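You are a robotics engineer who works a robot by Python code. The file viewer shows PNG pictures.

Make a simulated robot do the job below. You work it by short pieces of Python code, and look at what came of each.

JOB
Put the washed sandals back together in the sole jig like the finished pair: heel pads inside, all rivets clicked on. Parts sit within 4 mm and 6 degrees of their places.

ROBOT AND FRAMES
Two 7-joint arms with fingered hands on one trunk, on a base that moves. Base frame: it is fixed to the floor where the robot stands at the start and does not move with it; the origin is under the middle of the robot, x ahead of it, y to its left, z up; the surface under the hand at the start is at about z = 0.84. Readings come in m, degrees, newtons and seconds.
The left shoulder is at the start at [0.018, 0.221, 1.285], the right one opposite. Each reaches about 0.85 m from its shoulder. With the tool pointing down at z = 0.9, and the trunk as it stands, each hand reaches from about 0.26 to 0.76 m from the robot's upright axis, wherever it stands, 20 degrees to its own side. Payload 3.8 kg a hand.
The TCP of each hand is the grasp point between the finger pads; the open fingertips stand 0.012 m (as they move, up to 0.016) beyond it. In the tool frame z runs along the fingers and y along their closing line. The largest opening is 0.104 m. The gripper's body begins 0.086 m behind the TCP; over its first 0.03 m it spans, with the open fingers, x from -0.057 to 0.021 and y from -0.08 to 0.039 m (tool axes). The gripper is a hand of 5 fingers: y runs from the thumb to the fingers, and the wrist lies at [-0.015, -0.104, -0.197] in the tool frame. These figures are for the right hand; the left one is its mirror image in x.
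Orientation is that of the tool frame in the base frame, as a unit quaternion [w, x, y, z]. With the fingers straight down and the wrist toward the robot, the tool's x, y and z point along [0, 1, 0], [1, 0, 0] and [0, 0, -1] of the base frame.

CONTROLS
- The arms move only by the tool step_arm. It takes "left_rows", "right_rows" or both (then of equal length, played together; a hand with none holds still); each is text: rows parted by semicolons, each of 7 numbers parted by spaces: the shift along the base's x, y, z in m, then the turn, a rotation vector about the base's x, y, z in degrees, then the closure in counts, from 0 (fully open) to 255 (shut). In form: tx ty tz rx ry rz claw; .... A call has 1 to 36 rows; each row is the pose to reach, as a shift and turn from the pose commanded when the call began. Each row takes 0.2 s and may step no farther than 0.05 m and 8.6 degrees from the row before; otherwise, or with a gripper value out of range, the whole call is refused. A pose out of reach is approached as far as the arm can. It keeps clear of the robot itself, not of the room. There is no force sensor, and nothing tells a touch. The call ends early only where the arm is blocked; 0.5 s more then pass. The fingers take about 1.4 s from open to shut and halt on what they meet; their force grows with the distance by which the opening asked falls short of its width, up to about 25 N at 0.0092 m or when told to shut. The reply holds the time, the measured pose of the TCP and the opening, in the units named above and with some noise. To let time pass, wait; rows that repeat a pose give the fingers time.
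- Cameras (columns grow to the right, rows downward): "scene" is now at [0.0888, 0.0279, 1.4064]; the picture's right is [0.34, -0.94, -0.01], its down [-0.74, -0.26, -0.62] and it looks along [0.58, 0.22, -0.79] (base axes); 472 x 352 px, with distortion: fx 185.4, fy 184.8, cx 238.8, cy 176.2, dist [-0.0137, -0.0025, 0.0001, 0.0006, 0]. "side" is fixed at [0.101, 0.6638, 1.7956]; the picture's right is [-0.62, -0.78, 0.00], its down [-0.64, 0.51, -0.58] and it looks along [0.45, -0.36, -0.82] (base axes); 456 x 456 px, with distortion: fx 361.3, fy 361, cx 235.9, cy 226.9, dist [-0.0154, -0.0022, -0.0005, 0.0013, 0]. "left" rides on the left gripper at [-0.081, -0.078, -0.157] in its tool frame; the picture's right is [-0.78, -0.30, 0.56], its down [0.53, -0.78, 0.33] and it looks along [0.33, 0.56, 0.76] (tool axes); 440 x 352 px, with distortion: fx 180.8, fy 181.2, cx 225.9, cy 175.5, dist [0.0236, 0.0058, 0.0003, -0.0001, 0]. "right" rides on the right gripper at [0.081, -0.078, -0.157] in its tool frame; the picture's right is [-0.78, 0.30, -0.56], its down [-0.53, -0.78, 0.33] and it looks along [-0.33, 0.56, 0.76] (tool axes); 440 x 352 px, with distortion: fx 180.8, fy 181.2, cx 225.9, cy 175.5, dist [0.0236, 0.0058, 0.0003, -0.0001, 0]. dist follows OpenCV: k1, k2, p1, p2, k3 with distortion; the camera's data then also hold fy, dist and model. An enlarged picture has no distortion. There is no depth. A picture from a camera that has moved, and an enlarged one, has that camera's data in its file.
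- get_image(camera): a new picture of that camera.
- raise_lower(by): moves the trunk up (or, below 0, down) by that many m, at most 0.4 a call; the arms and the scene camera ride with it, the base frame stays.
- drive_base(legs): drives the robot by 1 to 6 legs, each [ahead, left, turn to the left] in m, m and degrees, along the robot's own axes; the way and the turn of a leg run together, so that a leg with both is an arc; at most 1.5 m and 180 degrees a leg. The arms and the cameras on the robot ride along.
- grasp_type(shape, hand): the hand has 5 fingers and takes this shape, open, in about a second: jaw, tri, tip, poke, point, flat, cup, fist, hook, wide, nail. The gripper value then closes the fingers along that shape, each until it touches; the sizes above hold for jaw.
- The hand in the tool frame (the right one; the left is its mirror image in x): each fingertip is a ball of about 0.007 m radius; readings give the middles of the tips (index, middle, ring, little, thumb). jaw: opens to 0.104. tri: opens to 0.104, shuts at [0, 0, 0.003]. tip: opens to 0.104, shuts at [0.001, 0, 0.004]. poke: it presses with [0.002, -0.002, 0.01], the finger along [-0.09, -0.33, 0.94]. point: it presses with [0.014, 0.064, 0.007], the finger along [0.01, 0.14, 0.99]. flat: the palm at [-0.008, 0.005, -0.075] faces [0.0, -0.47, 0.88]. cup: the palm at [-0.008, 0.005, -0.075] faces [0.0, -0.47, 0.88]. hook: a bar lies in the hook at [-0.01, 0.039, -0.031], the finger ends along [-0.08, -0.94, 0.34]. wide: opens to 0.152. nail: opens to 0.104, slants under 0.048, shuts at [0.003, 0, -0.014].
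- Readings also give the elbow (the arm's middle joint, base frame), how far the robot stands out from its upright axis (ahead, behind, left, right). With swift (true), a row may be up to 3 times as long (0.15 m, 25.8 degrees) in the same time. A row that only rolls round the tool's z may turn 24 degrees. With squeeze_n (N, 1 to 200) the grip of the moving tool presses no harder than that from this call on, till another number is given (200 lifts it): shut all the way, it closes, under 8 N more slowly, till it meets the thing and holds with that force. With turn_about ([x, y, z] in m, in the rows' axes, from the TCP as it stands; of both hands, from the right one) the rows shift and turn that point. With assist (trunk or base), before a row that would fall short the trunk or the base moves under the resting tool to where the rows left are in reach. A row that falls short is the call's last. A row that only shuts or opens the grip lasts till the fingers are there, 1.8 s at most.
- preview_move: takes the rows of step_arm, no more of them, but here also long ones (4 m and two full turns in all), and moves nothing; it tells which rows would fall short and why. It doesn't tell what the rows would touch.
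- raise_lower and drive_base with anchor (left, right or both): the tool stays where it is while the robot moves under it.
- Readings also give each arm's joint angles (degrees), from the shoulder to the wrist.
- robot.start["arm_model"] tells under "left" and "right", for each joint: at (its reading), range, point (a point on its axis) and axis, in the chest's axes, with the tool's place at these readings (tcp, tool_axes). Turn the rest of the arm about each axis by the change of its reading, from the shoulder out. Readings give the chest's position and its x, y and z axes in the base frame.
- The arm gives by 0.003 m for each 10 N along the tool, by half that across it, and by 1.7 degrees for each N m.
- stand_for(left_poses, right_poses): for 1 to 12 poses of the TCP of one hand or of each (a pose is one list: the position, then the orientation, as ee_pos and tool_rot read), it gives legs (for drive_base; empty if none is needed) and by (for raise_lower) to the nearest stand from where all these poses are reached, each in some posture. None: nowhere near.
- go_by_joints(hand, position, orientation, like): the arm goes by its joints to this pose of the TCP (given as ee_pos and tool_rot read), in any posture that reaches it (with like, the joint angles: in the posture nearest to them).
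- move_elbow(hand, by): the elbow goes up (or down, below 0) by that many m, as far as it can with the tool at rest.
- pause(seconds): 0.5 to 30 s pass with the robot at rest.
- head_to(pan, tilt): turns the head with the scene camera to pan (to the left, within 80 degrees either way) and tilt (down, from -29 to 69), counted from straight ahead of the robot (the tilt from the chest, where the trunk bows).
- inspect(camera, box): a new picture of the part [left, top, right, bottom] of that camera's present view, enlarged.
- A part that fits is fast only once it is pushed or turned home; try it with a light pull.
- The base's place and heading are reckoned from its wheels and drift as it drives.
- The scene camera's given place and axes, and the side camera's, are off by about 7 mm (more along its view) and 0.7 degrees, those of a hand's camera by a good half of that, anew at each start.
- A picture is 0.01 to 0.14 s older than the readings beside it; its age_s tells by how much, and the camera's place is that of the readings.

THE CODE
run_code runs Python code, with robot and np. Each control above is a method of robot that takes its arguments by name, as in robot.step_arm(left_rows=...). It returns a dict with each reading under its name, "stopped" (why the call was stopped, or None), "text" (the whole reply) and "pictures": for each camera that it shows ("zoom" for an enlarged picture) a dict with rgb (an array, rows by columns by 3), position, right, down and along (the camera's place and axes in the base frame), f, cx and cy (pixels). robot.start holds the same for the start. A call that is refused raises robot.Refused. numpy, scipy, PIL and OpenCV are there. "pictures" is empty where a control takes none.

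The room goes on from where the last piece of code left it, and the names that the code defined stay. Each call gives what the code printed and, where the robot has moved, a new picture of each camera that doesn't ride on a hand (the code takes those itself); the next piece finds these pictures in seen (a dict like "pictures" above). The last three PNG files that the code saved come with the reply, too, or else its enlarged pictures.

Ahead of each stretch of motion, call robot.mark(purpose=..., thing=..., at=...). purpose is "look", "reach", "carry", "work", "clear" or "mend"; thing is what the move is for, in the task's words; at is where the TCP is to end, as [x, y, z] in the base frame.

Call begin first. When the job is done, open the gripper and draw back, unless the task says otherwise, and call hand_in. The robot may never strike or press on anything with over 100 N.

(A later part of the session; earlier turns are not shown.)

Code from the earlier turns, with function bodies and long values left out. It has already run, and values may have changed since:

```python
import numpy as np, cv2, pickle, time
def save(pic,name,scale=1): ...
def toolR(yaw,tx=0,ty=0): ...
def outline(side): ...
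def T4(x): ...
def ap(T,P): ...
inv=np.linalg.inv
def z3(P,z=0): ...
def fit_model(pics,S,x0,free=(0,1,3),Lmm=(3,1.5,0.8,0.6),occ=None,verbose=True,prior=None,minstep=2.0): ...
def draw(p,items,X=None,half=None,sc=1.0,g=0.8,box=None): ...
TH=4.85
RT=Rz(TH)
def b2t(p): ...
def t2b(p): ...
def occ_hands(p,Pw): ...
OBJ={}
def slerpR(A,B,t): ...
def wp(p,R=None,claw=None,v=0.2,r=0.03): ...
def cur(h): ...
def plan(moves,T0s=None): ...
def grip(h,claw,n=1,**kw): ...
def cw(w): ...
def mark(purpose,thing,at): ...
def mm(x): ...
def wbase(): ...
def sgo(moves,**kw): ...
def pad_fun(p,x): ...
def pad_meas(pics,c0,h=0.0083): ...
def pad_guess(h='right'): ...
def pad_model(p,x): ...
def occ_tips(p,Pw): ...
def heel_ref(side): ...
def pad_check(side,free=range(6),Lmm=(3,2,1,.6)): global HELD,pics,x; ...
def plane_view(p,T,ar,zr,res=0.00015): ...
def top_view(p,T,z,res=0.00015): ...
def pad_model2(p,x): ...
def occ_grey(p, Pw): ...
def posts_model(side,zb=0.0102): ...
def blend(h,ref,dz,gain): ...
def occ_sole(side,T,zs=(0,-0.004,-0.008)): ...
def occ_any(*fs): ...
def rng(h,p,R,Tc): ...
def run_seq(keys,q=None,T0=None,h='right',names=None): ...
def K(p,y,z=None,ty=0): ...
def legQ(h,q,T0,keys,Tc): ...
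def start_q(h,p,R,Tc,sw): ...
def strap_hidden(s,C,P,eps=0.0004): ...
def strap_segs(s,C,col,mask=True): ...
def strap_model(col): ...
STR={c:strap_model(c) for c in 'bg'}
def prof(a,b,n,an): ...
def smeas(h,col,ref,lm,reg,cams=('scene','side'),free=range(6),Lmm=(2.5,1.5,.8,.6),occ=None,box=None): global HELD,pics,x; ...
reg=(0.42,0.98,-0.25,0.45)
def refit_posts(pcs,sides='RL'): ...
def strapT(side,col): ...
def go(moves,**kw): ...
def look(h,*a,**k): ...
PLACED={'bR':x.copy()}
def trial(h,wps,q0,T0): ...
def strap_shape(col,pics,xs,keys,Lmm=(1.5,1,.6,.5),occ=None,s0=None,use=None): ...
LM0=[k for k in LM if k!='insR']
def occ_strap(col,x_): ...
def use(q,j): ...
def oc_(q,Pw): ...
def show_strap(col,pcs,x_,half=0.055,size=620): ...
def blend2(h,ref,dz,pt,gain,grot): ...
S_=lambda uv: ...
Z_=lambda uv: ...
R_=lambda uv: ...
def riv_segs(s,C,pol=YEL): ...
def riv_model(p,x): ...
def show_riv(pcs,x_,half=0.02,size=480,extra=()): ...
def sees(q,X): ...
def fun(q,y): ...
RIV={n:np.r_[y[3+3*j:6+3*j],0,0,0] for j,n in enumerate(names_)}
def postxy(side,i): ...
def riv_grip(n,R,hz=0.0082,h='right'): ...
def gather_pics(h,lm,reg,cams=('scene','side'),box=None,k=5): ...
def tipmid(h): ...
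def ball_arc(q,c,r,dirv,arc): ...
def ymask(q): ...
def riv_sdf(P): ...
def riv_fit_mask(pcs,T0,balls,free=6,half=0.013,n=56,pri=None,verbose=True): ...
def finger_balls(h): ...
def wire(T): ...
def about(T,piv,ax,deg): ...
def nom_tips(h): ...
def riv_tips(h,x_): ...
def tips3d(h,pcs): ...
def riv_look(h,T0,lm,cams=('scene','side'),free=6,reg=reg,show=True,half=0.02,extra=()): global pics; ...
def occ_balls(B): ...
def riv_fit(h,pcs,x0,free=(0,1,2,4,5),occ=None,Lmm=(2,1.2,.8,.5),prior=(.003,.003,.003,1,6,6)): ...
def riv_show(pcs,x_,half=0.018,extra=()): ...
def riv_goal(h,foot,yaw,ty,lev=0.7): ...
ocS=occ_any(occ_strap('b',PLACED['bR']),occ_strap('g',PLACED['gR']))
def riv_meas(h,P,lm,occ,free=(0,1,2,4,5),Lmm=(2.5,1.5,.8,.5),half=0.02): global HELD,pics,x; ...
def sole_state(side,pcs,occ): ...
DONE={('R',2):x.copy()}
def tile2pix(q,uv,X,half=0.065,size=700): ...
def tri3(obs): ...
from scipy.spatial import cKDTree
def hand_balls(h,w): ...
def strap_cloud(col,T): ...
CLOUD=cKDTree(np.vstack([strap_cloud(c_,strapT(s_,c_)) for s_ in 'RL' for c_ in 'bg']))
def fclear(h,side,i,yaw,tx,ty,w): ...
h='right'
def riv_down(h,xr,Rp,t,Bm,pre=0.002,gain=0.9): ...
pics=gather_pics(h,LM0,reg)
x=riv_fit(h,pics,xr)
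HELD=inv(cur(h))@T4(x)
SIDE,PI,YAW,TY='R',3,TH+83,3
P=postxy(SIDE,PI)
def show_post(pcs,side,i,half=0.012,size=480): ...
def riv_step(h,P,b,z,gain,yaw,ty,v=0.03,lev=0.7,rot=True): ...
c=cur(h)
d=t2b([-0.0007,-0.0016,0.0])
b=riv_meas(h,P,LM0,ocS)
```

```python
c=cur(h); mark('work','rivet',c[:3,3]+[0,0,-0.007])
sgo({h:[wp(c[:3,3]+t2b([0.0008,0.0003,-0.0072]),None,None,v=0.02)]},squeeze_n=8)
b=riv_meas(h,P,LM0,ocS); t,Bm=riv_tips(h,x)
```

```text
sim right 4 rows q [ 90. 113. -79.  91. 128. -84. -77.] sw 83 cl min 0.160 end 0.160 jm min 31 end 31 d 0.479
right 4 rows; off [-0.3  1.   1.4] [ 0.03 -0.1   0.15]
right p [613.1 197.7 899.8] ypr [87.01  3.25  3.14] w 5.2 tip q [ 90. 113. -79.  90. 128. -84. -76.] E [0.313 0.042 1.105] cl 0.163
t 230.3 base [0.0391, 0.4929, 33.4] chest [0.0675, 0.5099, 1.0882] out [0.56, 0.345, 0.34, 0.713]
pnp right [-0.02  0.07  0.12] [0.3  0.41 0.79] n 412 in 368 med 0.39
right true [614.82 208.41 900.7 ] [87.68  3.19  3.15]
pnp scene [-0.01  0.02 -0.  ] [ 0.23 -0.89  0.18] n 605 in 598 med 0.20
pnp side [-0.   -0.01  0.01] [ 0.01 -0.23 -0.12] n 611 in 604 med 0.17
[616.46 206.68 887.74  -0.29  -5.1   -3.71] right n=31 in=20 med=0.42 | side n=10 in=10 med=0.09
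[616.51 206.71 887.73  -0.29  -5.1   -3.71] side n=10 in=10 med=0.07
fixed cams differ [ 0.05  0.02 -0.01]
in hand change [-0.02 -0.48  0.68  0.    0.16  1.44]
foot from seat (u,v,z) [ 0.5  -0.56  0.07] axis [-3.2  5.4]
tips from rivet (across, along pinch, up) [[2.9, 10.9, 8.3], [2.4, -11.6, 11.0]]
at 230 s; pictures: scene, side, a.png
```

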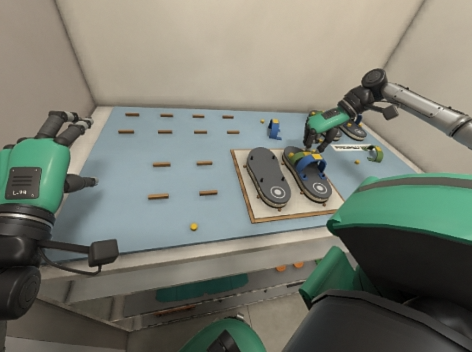

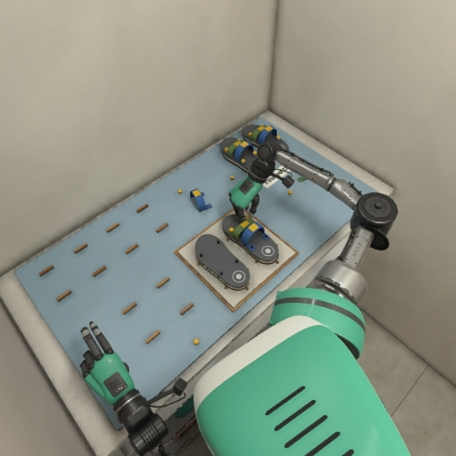

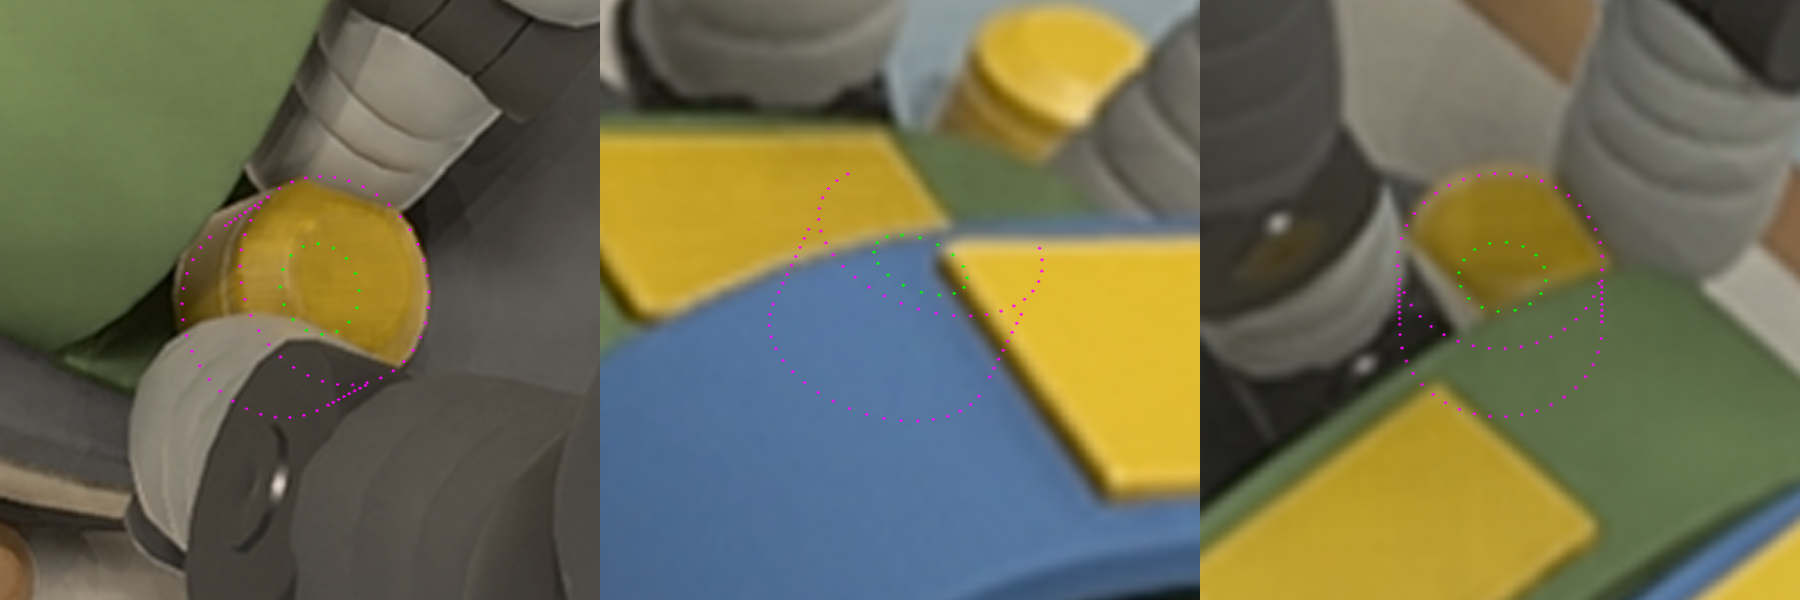

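```python
c=cur(h); mark('work','rivet',c[:3,3]+[0,0,-0.002])
sgo({h:[wp(c[:3,3]+t2b([0.0003,0.0,-0.004]),None,None,v=0.02)]},squeeze_n=18)
b=riv_meas(h,P,LM0,ocS); t,Bm=riv_tips(h,x); xi,d=sole_state('R',pics[1:],ocS)
```

```text
sim right 3 rows q [ 90. 113. -80.  90. 129. -83. -77.] sw 83 cl min 0.158 end 0.158 jm min 31 end 32 d 0.480
right 3 rows; off [-3.   0.4  2. ] [0.09 0.23 0.01]
right p [610.4 198.1 897.8] ypr [87.03  3.17  3.38] w 5.4 tip q [ 90. 113. -79.  91. 128. -84. -77.] E [0.314 0.039 1.104] cl 0.162
t 231.4 base [0.0391, 0.4929, 33.4] chest [0.0663, 0.5114, 1.0894] out [0.559, 0.345, 0.34, 0.712]
pnp right [-0.08  0.06  0.13] [-0.08 -0.04  0.3 ] n 409 in 373 med 0.41
right true [611.77 208.21 898.18] [87.66  3.17  3.35]
pnp scene [0.03 0.01 0.  ] [-0.2  -0.97 -0.09] n 599 in 597 med 0.24
pnp side [ 0.01 -0.01  0.  ] [-0.51  0.   -0.09] n 609 in 601 med 0.24
[614.93 203.13 885.59  -0.32  -4.53  -3.44] right n=2 in=2 med=0.13 | side n=1 in=1 med=0.02
[617.25 204.24 886.38  -0.32  -4.53  -3.44] side n=7 in=7 med=0.06
fixed cams differ [2.41 0.91 0.79]
in hand change [ 2.7  -2.81  0.77  0.    0.54  0.06]
foot from seat (u,v,z) [-0.15 -3.53 -1.68] axis [-3.   4.8]
tips from rivet (across, along pinch, up) [[5.6, 10.2, 7.7], [5.2, -7.4, 10.2]]
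[529.15 231.84 884.51   5.1    0.15   0.04] scene n=187 in=175 med=0.14 | side n=171 in=167 med=0.18
insole at the posts moved [[0.1, -2.7, 0.0], [1.4, -2.6, -0.1], [-0.2, -0.8, -0.0], [1.3, -0.7, -0.2]]
at 231 s; pictures: scene, side, a.png
```

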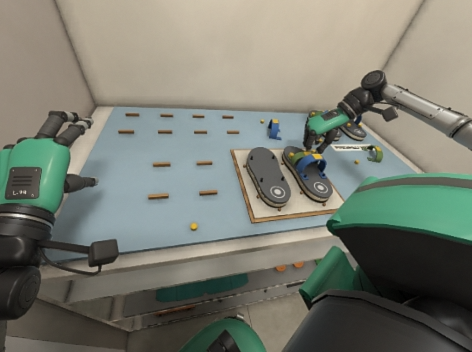

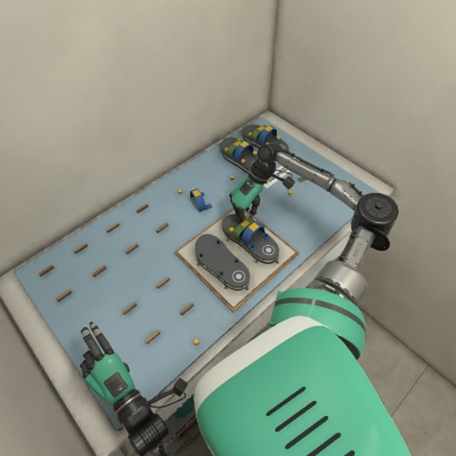

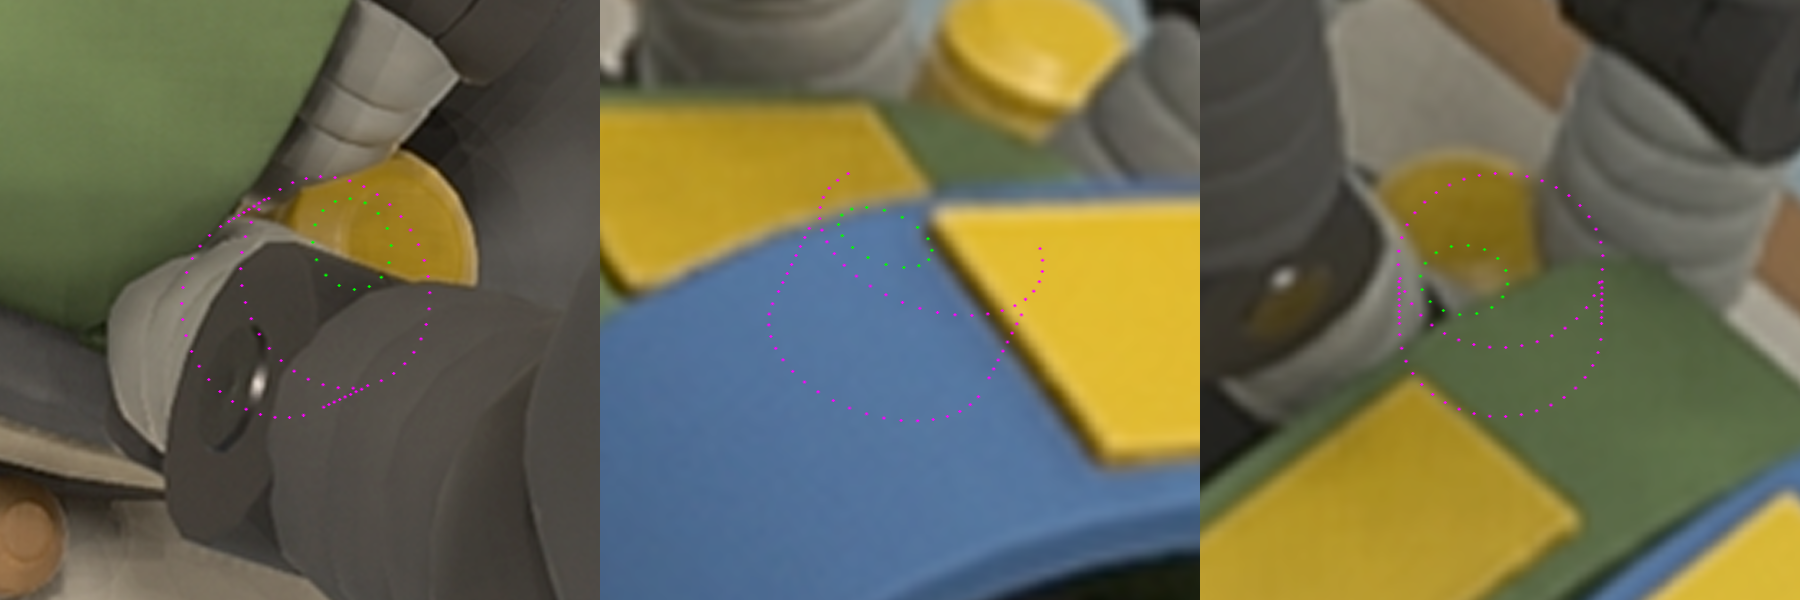

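```python
c=cur(h); mark('mend','rivet',[0.6169,0.2079,0.9007])
sgo({h:[wp(c[:3,3]+[0.0004,0.0003,0.0035],None,cw(0.016),v=0.02,r=0.001),wp(c[:3,3]+[0.0008,0.0005,0.006],None,cw(0.024),v=0.02)]},squeeze_n=5,hold=1)
pics=gather_pics(h,LM0,reg); xi,d=sole_state('R',pics,ocS)
x0=np.r_[P+d[3],0,0,0]; x=riv_fit(h,pics,x0,occ=ocS); print('from post',((x[:3]-x0[:3])@RT*1000).round(2)); t,Bm=riv_tips(h,x); riv_show(pics,x,0.025)
```

```text
sim right 4 rows q [ 90. 113. -79.  90. 129. -84. -76.] sw 82 cl min 0.160 end 0.166 jm min 31 end 31 d 0.480
right 5 rows; off [ 3.6 -2.9 -3.9] [-0.23 -0.2  -0.14]
right p [614.8 195.7 899.9] ypr [86.87  3.39  3.17] w 22.8 tip q [ 90. 113. -79.  90. 128. -84. -76.] E [0.315 0.043 1.106] cl 0.162
t 233.4 base [0.0392, 0.4929, 33.4] chest [0.0684, 0.5095, 1.0873] out [0.56, 0.345, 0.34, 0.714]
pnp right [0.1  0.04 0.09] [0.28 1.61 0.71] n 411 in 391 med 0.23
right true [616.25 207.99 900.74] [87.64  3.27  3.22]
pnp scene [0.04 0.02 0.  ] [-0.3  -0.87 -0.24] n 598 in 593 med 0.19
pnp side [ 0.01 -0.01  0.  ] [-0.47 -0.05 -0.15] n 610 in 599 med 0.24
[528.79 231.83 884.68   5.21   0.05  -0.02] right n=128 in=104 med=0.31 | scene n=179 in=172 med=0.25 | side n=177 in=169 med=0.28
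insole at the posts moved [[-0.3, -2.7, 0.1], [1.1, -2.6, 0.1], [-0.6, -0.7, 0.2], [1.0, -0.6, 0.1]]
[617.4  206.37 888.21   0.    -0.77  -1.17] right n=68 in=45 med=0.36 | side n=43 in=25 med=0.55
from post [ 0.46 -0.33  0.44]
tips from rivet (across, along pinch, up) [[2.3, 21.2, 7.3], [1.9, -19.7, 11.1]]
at 233 s; pictures: scene, side, a.png
```

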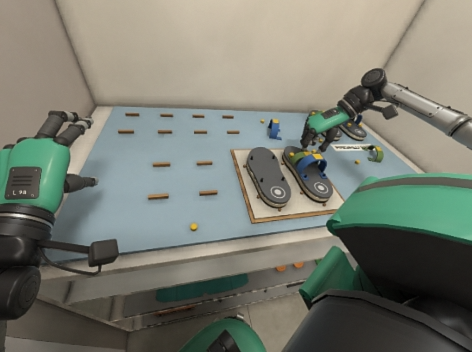

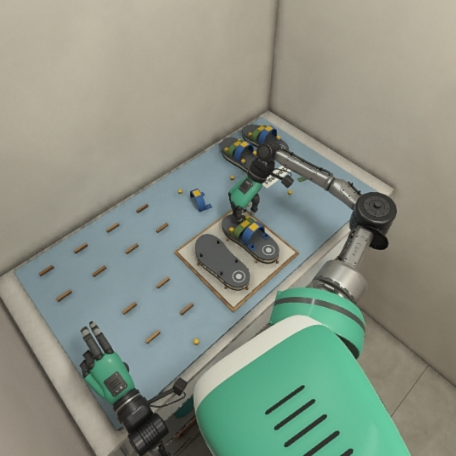

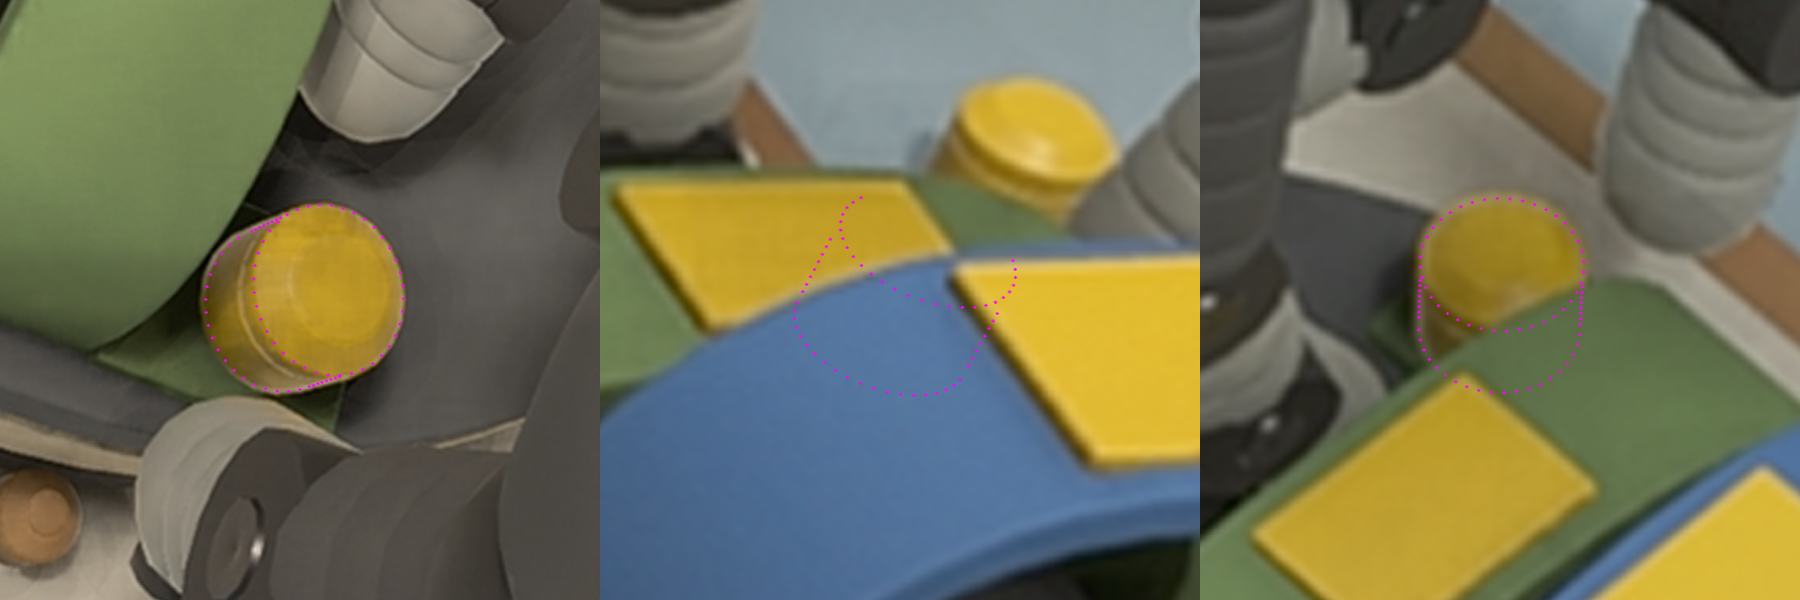

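```python
c=cur(h); d=-Bm@np.array([1.9e-3,0.8e-3,0]); mark('work','rivet',c[:3,3]+d)
sgo({h:[wp(c[:3,3]+d,None,cw(0.019),v=0.02)]})
pics=gather_pics(h,LM0,reg); t,Bm=riv_tips(h,x); tips3d(h,pics); riv_show(pics,x,0.025)
```

```text
sim right 2 rows q [ 90. 112. -79.  90. 128. -84. -76.] sw 82 cl min 0.163 end 0.163 jm min 31 end 31 d 0.482
right 2 rows; off [-0.4  0.5 -0.2] [ 0.03  0.14 -0.01]
right p [616.3 195.3 899.7] ypr [86.87  3.37  3.31] w 16.6 tip q [ 90. 112. -79.  89. 128. -84. -77.] E [0.318 0.041 1.105] cl 0.161
t 234.3 base [0.0391, 0.4929, 33.4] chest [0.0684, 0.5095, 1.0873] out [0.56, 0.345, 0.34, 0.716]
pnp right [0.06 0.07 0.02] [0.27 0.75 0.38] n 413 in 395 med 0.26
right true [617.95 206.64 900.22] [87.65  3.27  3.28]
pnp scene [0.04 0.02 0.  ] [-0.33 -0.82 -0.26] n 600 in 593 med 0.19
pnp side [ 0.01 -0.01  0.  ] [-0.46 -0.06 -0.15] n 607 in 596 med 0.24
tips from rivet (across, along pinch, up) [[0.6, 16.3, 6.9], [0.1, -16.7, 10.3]]
tips in tool [[0.3, 16.5, 5.5], [0.2, -16.6, 3.7]]
at 234 s; pictures: scene, side, a.png
```

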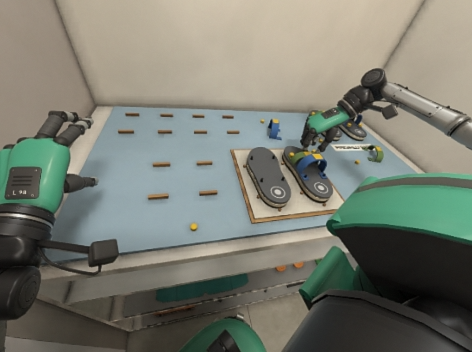

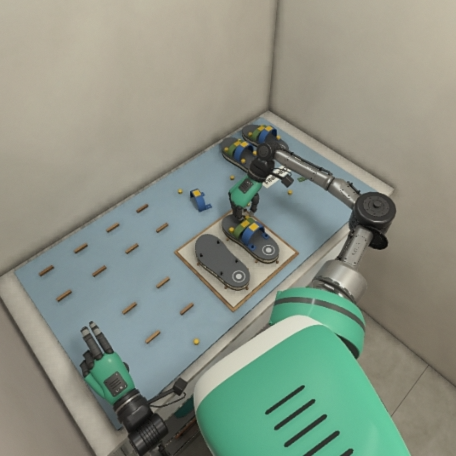

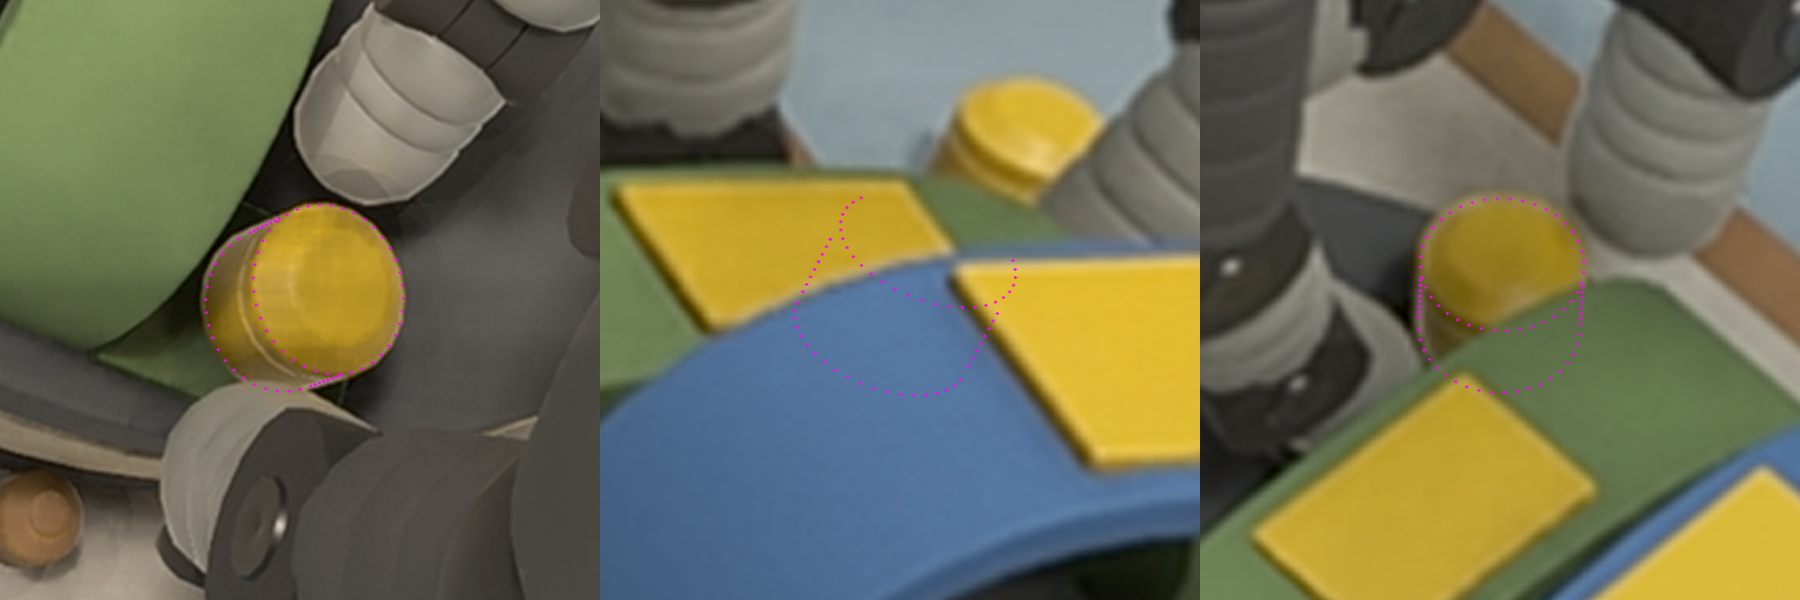

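```python
OBJ['insR']['x_before']=OBJ['insR']['x'].copy()
pics=gather_pics(h,LM0,reg); refit_posts(pics,'R'); P=postxy('R',3)
grip(h,255,squeeze_n=5)
c=cur(h); sgo({h:[wp(c[:3,3]+[0,0,0.004],None,None,v=0.02)]})
HELD=inv(c)@T4(x)
b=riv_meas(h,P,LM0,ocS); t,Bm=riv_tips(h,x); xi,d=sole_state('R',pics[1:],ocS)
```

```text
pnp right [0.06 0.07 0.02] [0.27 0.75 0.38] n 413 in 394 med 0.26
right true [617.95 206.65 900.22] [87.65  3.28  3.28]
pnp scene [0.04 0.02 0.  ] [-0.33 -0.82 -0.25] n 597 in 592 med 0.19
pnp side [ 0.01 -0.01  0.  ] [-0.47 -0.06 -0.15] n 607 in 596 med 0.24
[528.66 231.08 866.66   5.07   0.     0.  ] right n=64 in=41 med=0.42 | scene n=75 in=49 med=0.41 | side n=53 in=39 med=0.41
R posts moved [ 0.55 -2.71  0.    1.17  0.    0.  ]
[528.87 232.16 884.58   4.95   0.     0.  ] right n=130 in=68 med=0.59 | scene n=218 in=194 med=0.30 | side n=202 in=179 med=0.34
R insole moved [ 0.45 -2.28  0.    1.08  0.    0.  ]
right w 9.2 [[1.3, 12.0, 3.6], [-9.3, -3.6, -49.4], [-24.9, -6.4, -58.2], [-36.4, -8.1, -64.9], [-0.2, -13.4, 2.7]]
sim right 3 rows q [ 90. 112. -78.  89. 128. -85. -76.] sw 82 cl min 0.163 end 0.166 jm min 30 end 30 d 0.483
right 3 rows; off [0.2 2.2 0.4] [ 0.05 -0.03  0.12]
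right p [616.7 197.2 904. ] ypr [86.98  3.33  3.27] w 9.3 tip q [ 90. 112. -78.  89. 128. -85. -76.] E [0.316 0.04  1.104] cl 0.165
t 236.1 base [0.0391, 0.4929, 33.4] chest [0.0684, 0.5095, 1.0873] out [0.56, 0.345, 0.34, 0.715]
pnp right [-0.    0.07  0.06] [0.14 0.42 0.15] n 420 in 379 med 0.45
right true [618.24 208.07 904.22] [87.7   3.28  3.24]
pnp scene [ 0.04  0.02 -0.  ] [-0.29 -0.83 -0.22] n 603 in 598 med 0.19
pnp side [ 0.01 -0.01  0.  ] [-0.44 -0.11 -0.14] n 601 in 591 med 0.24
[617.59 208.18 891.54   0.06  -2.9   -3.32] right n=40 in=30 med=0.26 | side n=22 in=15 med=0.30
[617.98 208.37 891.56   0.06  -2.9   -3.32] side n=27 in=21 med=0.32
fixed cams differ [0.41 0.16 0.02]
in hand change [ 0.24  0.22 -0.77  0.   -2.14 -2.13]
foot from seat (u,v,z) [0.93 1.91 3.88] axis [-3.1  3.2]
tips from rivet (across, along pinch, up) [[0.7, 11.6, 7.9], [0.2, -13.7, 10.8]]
[528.91 232.7  886.46   5.39  -2.49  -0.12] scene n=196 in=181 med=0.13 | side n=213 in=192 med=0.21
insole at the posts moved [[-0.2, 0.5, 0.6], [0.3, 0.6, 3.2], [-0.3, 1.1, 0.6], [0.2, 1.3, 3.5]]
at 236 s; pictures: scene, side, a.png
```

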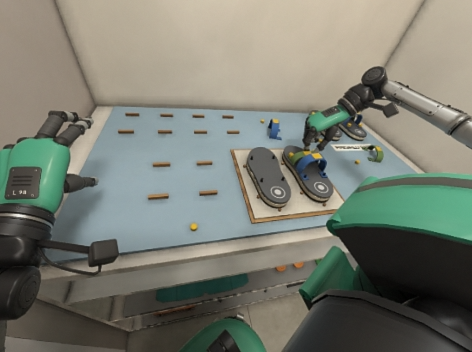

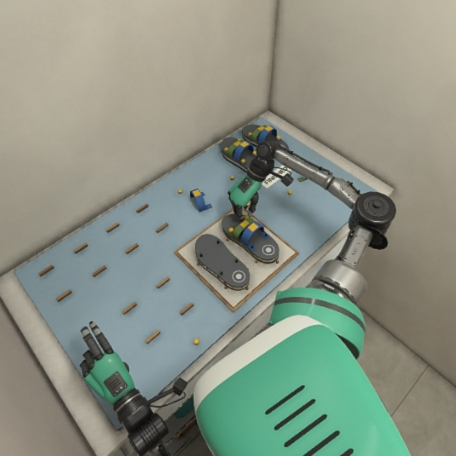

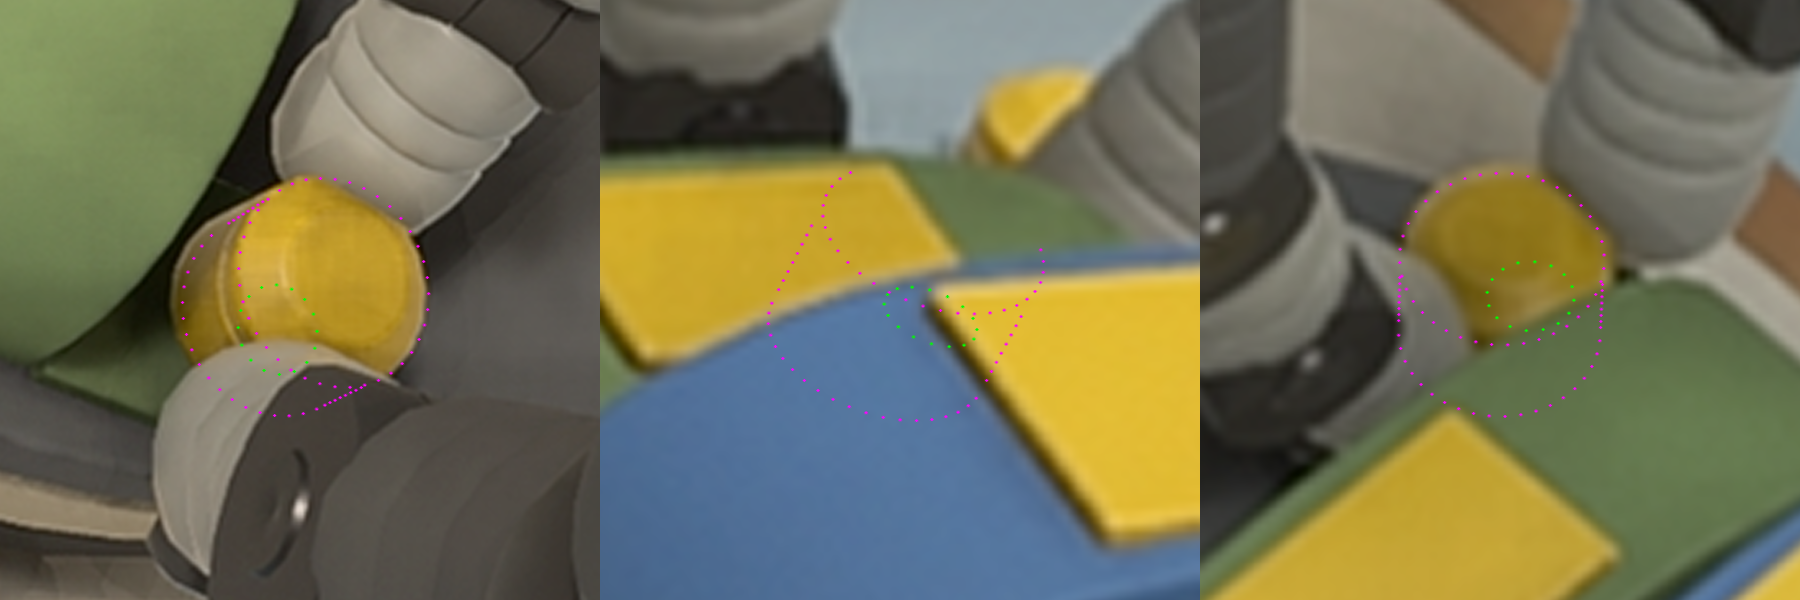

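```python
c=cur(h); sgo({h:[wp(c[:3,3]+t2b([0,0.0010,-0.0040]),None,None,v=0.02)]})
mark('clear','rivet',c[:3,3]+[0,0,0.025])
grip(h,cw(0.023))
pics=gather_pics(h,LM0,reg); xi,d=sole_state('R',pics,ocS)
x0=np.r_[P+d[3],0,0,0]; x=riv_fit(h,pics,x0,occ=ocS); print('from post',((x[:3]-x0[:3])@RT*1000).round(2)); t,Bm=riv_tips(h,x); riv_show(pics,x,0.025)
DONE[('R',3)]=x; RIV.pop('r5'); RIV.pop('r2',None); print(b2t(xi[:3])*1000,xi[3]-TH)
```

```text
sim right 3 rows q [ 90. 112. -79.  90. 128. -84. -76.] sw 83 cl min 0.162 end 0.162 jm min 31 end 31 d 0.481
right 3 rows; off [ 0.6 -1.5  0.8] [-0.03  0.01 -0.07]
right p [617.1 196.7 900.7] ypr [86.91  3.36  3.27] w 9.2 tip q [ 90. 112. -79.  90. 128. -84. -76.] E [0.316 0.04  1.104] cl 0.162
t 237.1 base [0.0392, 0.4929, 33.4] chest [0.0685, 0.5095, 1.0873] out [0.56, 0.345, 0.34, 0.715]
right w 21.8 [[0.0, 17.7, 4.0], [-7.6, -3.9, -48.9], [-25.1, -6.5, -55.1], [-36.3, -8.4, -63.4], [0.2, -20.0, 2.6]]
pnp right [0.04 0.06 0.06] [ 0.06  1.06 -0.34] n 414 in 394 med 0.28
right true [618.55 208.47 900.67] [87.67  3.32  3.26]
pnp scene [0.04 0.02 0.  ] [-0.31 -0.87 -0.22] n 598 in 597 med 0.19
pnp side [ 0.01 -0.01  0.  ] [-0.45 -0.08 -0.15] n 605 in 598 med 0.24
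[528.58 232.39 884.7    6.08   0.02   0.  ] right n=136 in=108 med=0.35 | scene n=194 in=182 med=0.23 | side n=185 in=177 med=0.28
insole at the posts moved [[-0.9, 0.2, 0.1], [0.3, 0.3, 0.1], [-1.1, 1.9, 0.1], [0.2, 2.0, 0.1]]
[617.49 208.52 888.4    0.     0.83  -0.45] right n=69 in=48 med=0.45 | side n=43 in=31 med=0.26
from post [0.3  0.22 0.64]
tips from rivet (across, along pinch, up) [[0.1, 17.4, 7.1], [-0.4, -20.1, 10.8]]
[546.3403 186.8684 884.6961] 1.2279004062326546
at 239 s; pictures: scene, side, a.png
```

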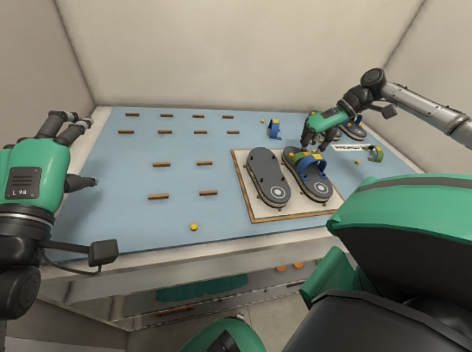

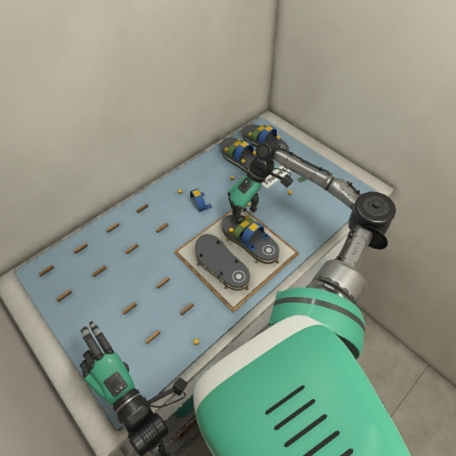

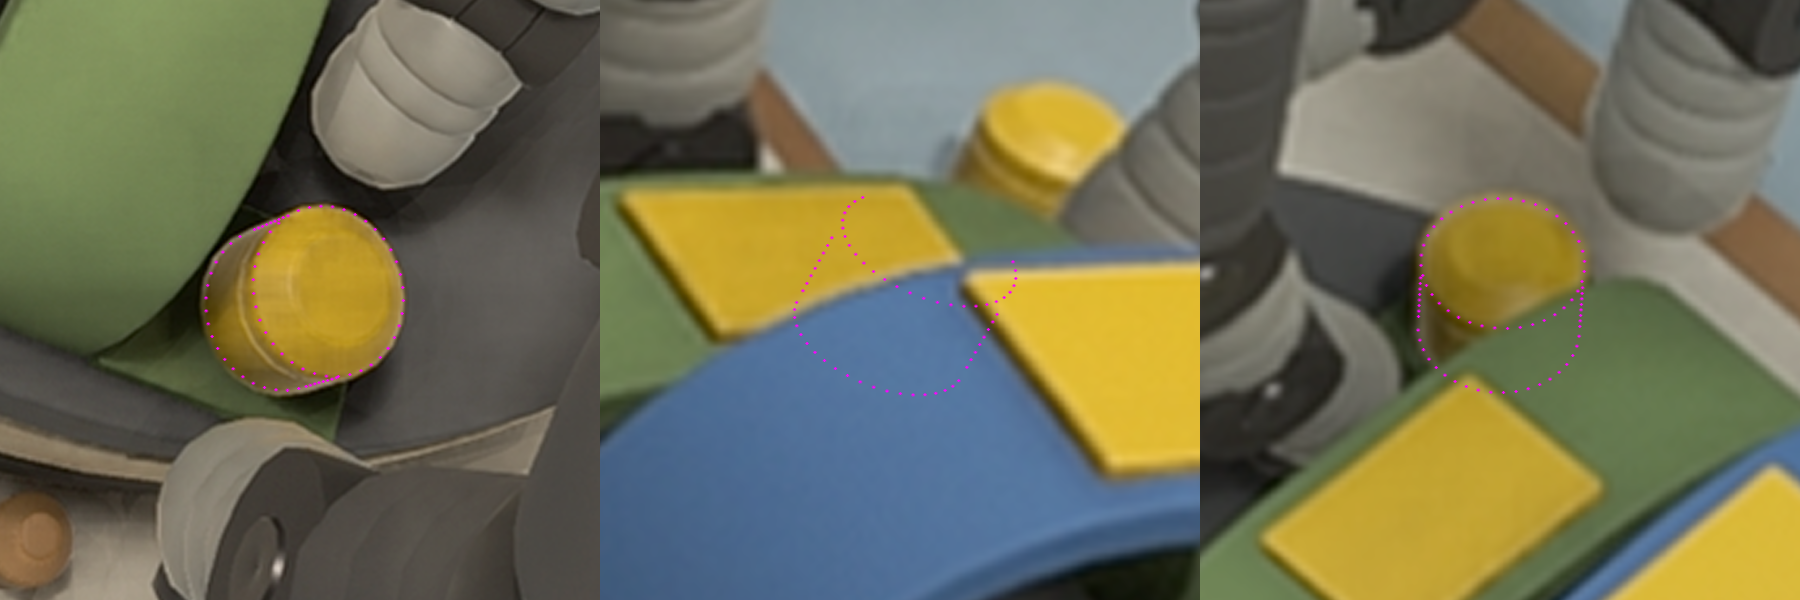

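```python
refit_posts(pics,'R')
def restrap(side):
    global ocS,CLOUD
    for col in 'bg':
        k=col+side
        if k in PLACED:
            others=[occ_strap(c_,PLACED[c_+s_]) for c_ in 'bg' for s_ in 'RL' if c_+s_ in PLACED and c_+s_!=k]
            xs=fit_model(pics,STR[col],PLACED[k],free=(0,1,3),occ=occ_any(occ_hands,*others),Lmm=(3,2,1,.6)); print(k,mm(xs-PLACED[k])); PLACED[k]=xs
    ocS=occ_any(*[occ_strap(k[0],v) for k,v in PLACED.items()])
    CLOUD=cKDTree(np.vstack([strap_cloud(c_,T4(PLACED[c_+s_]) if c_+s_ in PLACED else strapT(s_,c_)) for s_ in 'RL' for c_ in 'bg']))
restrap('R')
for yaw in (80,85,90,95): print(yaw,[fclear('right','R',0,yaw,0,ty,.0125) for ty in(-6,-9,-12)])
for RN,yp in(('r4',28),('r6',40),('r3',50)):
    Rp=toolR(TH+yp,0,-9); g=riv_grip(RN,Rp); c=cur(h); R0_=toolR(TH+87,0,-9); P0=postxy('R',0)
    print(RN); run_seq([(c[:3,3]+[0,0,0.026],c[:3,:3]),(g+[0,0,0.05],Rp),(g,Rp),(g+[0,0,0.1],Rp),(P0+[0,0,0.075],R0_),(P0+[0,0,0.012],R0_)],names=['up','over','grip','lift','over','seat'])
X=RIV['r4'][:3]; save(np.hstack([cv2.resize(draw(q,[(t2b([[u,0.112,z] for u in np.linspace(0.66,0.713,20) for z in (0.851,0.859)]),(0,255,0))],X=X,half=0.05*q['f']/np.linalg.norm(q['Cc']-X),sc=300/(0.05*q['f']/np.linalg.norm(q['Cc']-X))),(600,600)) for q in pics]),'a.png')
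```

```text
[528.49 231.62 866.66   5.99   0.     0.  ] right n=66 in=43 med=0.44 | scene n=70 in=54 med=0.28 | side n=56 in=43 med=0.24
R posts moved [-0.18  0.53  0.    0.93  0.    0.  ]
[528.56 232.41 884.58   6.     0.     0.  ] right n=183 in=105 med=0.56 | scene n=236 in=209 med=0.35 | side n=250 in=196 med=0.41
R insole moved [-0.31  0.25  0.    1.05  0.    0.  ]
[ 554.51  235.06  884.94 -173.88    0.02   -0.09] right n=222 in=190 med=0.23 | scene n=221 in=194 med=0.33 | side n=228 in=212 med=0.28
bR [ 0.25 -1.23  0.    2.31  0.    0.  ]
[589.73 238.67 885.44   5.09   0.01   0.14] right n=198 in=166 med=0.29 | scene n=131 in=114 med=0.26 | side n=185 in=162 med=0.25
gR [-0.22 -0.01  0.    1.55  0.    0.  ]
80 ['2.6 m1', '4.1 m1', '5.4 i2']
85 ['3.1 m1', '4.5 m1', '6.0 m1']
90 ['3.6 m1', '4.9 m1', '6.3 m1']
95 ['3.9 t1', '5.3 m1', '6.6 m1']
r4
up       [ 90. 112. -75.  89. 128. -88. -74.] sw 79 jm 27 (min 27) cl 0.171 err 0.0000 E [0.32 0.05 1.1 ]
over     [ 83. 124. -76. 101. 108. -48. -27.] sw 89 jm 23 (min 23) cl 0.163 err 0.0000 E [0.26 0.04 1.13]
grip     [ 83. 123. -84. 102. 107. -40. -28.] sw 93 jm 24 (min 23) cl 0.113 err 0.0000 E [0.27 0.04 1.13]
lift     [ 82. 124. -68. 100. 109. -55. -26.] sw 84 jm 23 (min 23) cl 0.113 err 0.0000 E [0.26 0.04 1.14]
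over     [ 99. 133. -74. 121. 131. -79. -72.] sw 74 jm 14 (min 14) cl 0.213 err 0.0000 E [0.21 0.04 1.1 ]
seat     [ 99. 135. -85. 123. 127. -71. -78.] sw 80 jm 12 (min 12) cl 0.157 err 0.0000 E [0.2  0.04 1.09]
r6
up       [ 90. 112. -75.  89. 128. -88. -74.] sw 79 jm 27 (min 27) cl 0.171 err 0.0000 E [0.32 0.05 1.1 ]
over     [ 89. 106. -76.  66. 119. -63. -59.] sw 80 jm 41 (min 27) cl 0.158 err 0.0000 E [0.35 0.06 1.1 ]
grip     [ 89. 106. -85.  67. 124. -55. -63.] sw 87 jm 40 (min 40) cl 0.113 err 0.0000 E [0.35 0.06 1.09]
lift     [ 89. 105. -67.  64. 113. -71. -55.] sw 72 jm 42 (min 40) cl 0.113 err 0.0000 E [0.35 0.06 1.1 ]
over     [100. 133. -74. 121. 131. -79. -72.] sw 74 jm 14 (min 14) cl 0.160 err 0.0000 E [0.21 0.04 1.1 ]
seat     [100. 135. -85. 123. 126. -72. -78.] sw 79 jm 12 (min 12) cl 0.157 err 0.0000 E [0.2  0.04 1.09]
r3
up       [ 90. 112. -75.  89. 128. -88. -74.] sw 79 jm 27 (min 27) cl 0.171 err 0.0000 E [0.32 0.05 1.1 ]
over     [ 95. 123. -84.  70. 128. -74. -81.] sw 80 jm 24 (min 24) cl 0.140 err 0.0000 E [0.26 0.04 1.1 ]
grip     [ 99. 123. -93.  70. 130. -69. -85.] sw 84 jm 24 (min 24) cl 0.113 err 0.0000 E [0.26 0.04 1.09]
lift     [ 91. 122. -74.  68. 127. -80. -78.] sw 76 jm 25 (min 24) cl 0.113 err 0.0000 E [0.27 0.04 1.11]
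over     [ 97. 134. -73. 121. 132. -78. -73.] sw 76 jm 13 (min 12) cl 0.139 err 0.0000 E [0.21 0.04 1.11]
seat     [ 97. 135. -84. 123. 128. -70. -79.] sw 81 jm 12 (min 12) cl 0.157 err 0.0000 E [0.2  0.04 1.1 ]
at 239 s; pictures: a.png
```

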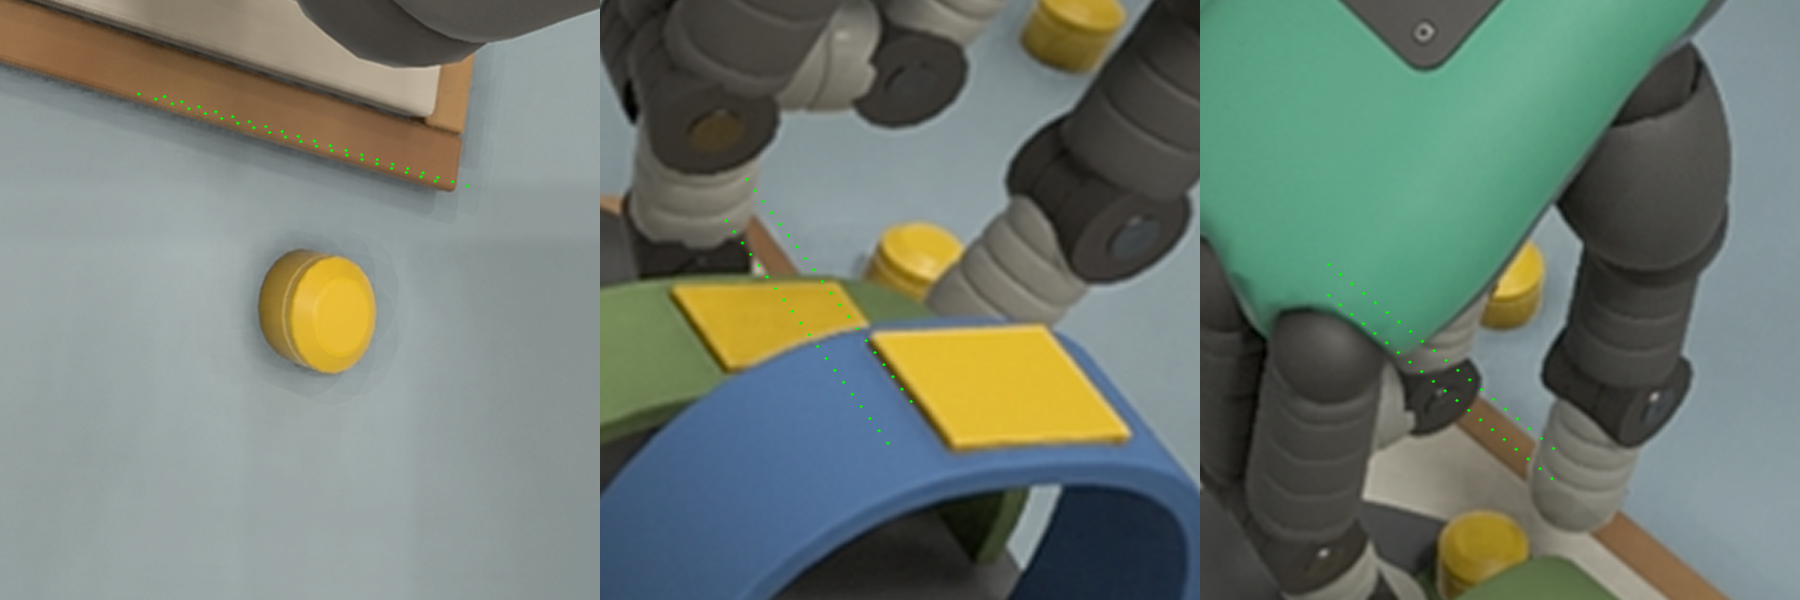

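```python
RN='r4'; Rp=toolR(TH+25,0,-9)
c=cur(h); g=riv_grip(RN,Rp); hov=g+[0,0,0.0135]
w=[wp(c[:3,3]+t2b([0.003,0,0.028]),None,None,v=0.1,r=0.012),wp(np.r_[t2b([0.675,0.115,0])[:2],0.935],slerpR(c[:3,:3],Rp,0.6),cw(0.023),v=0.18,r=0.02),wp(hov+[0,0,0.024],Rp,None,v=0.12,r=0.012),wp(hov,Rp,None,v=0.07)]
def pathclear(h,w,wd=0.024,extra=None):
    pl=plan({h:w})[h][1]; B,Rr,N=hand_balls(h,wd)
    pts=[strap_cloud(k[0],T4(v)) for k,v in PLACED.items()]+([extra] if extra is not None else [])
    for s_ in 'RL':
        o=outline(s_); o=o[0] if isinstance(o,tuple) else o
        for f in (1,.7,.4): pts.append(ap(T4(OBJ['ins'+s_]['x']),z3(o.mean(0)+(o-o.mean(0))*f,0)))
    K=cKDTree(np.vstack(pts))
    print('clear',[round(float((K.query(B@r[1].T+r[0])[0]-Rr).min()*1000),1) for r in pl])
    print((b2t([r[0] for r in pl])*1000).round().astype(int).tolist())
pathclear(h,w)
mark('reach','rivet',g)
sgo({h:w})
pics=gather_pics(h,LM0,reg)
refit_posts(pics,'R')
xr=riv_fit(h,pics,RIV[RN],free=(0,1,2),occ=ocS); print(mm(xr-RIV[RN])); t,Bm=riv_tips(h,xr); riv_show(pics,xr,0.03)
```

```text
clear [9.1, 11.3, 22.7, 33.7, 36.2, 41.3, 46.6, 51.6, 56.5, 61.9, 61.5, 59.5, 59.0]
[[634, 155, 904], [636, 155, 919], [644, 148, 930], [651, 140, 931], [659, 132, 932], [666, 124, 933], [673, 116, 931], [680, 109, 925], [685, 102, 915], [690, 95, 904], [692, 92, 890], [692, 92, 879], [692, 92, 877]]
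sim right 13 rows q [ 81. 124. -81. 103. 104. -41. -22.] sw 93 cl min 0.127 end 0.127 jm min 23 end 23 d 0.434
right 13 rows; off [-2.3  1.3 -0.8] [ 0.32  0.03 -0.02]
right p [677.8 139.2 876.2] ypr [29.08 -0.09 -8.77] w 21.8 tip q [ 84. 124. -83. 103. 103. -42. -22.] E [0.263 0.039 1.132] cl 0.128
t 241.5 base [0.0391, 0.4929, 33.4] chest [0.0668, 0.5107, 1.0905] out [0.56, 0.345, 0.34, 0.696]
pnp right [ 0.15  0.05 -0.01] [-0.03  0.5  -0.08] n 166 in 144 med 0.28
right true [680.2  151.32 876.25] [29.95 -0.22 -8.77]
pnp scene [ 0.02  0.04 -0.  ] [-0.07 -0.78 -0.31] n 579 in 575 med 0.20
pnp side [ 0.01 -0.01 -0.01] [-0.48 -0.1  -0.18] n 677 in 669 med 0.22
[528.54 231.64 866.66   6.04   0.     0.  ] right n=5 in=2 med=3.83 | scene n=69 in=52 med=0.26 | side n=52 in=37 med=0.19
R posts moved [0.05 0.03 0.   0.05 0.   0.  ]
[528.69 232.35 884.58   6.11   0.     0.  ] right n=125 in=82 med=0.47 | scene n=245 in=210 med=0.26 | side n=267 in=226 med=0.35
R insole moved [ 0.13 -0.06  0.    0.11  0.    0.  ]
[682.39 150.3  851.28   0.     0.     0.  ] right n=67 in=53 med=0.37 | scene n=51 in=39 med=0.60 | side n=72 in=66 med=0.22
[0.14 0.02 0.12 0.   0.   0.  ]
tips from rivet (across, along pinch, up) [[2.2, 16.3, 20.8], [2.1, -21.4, 22.1]]
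at 242 s; pictures: scene, side, a.png
```

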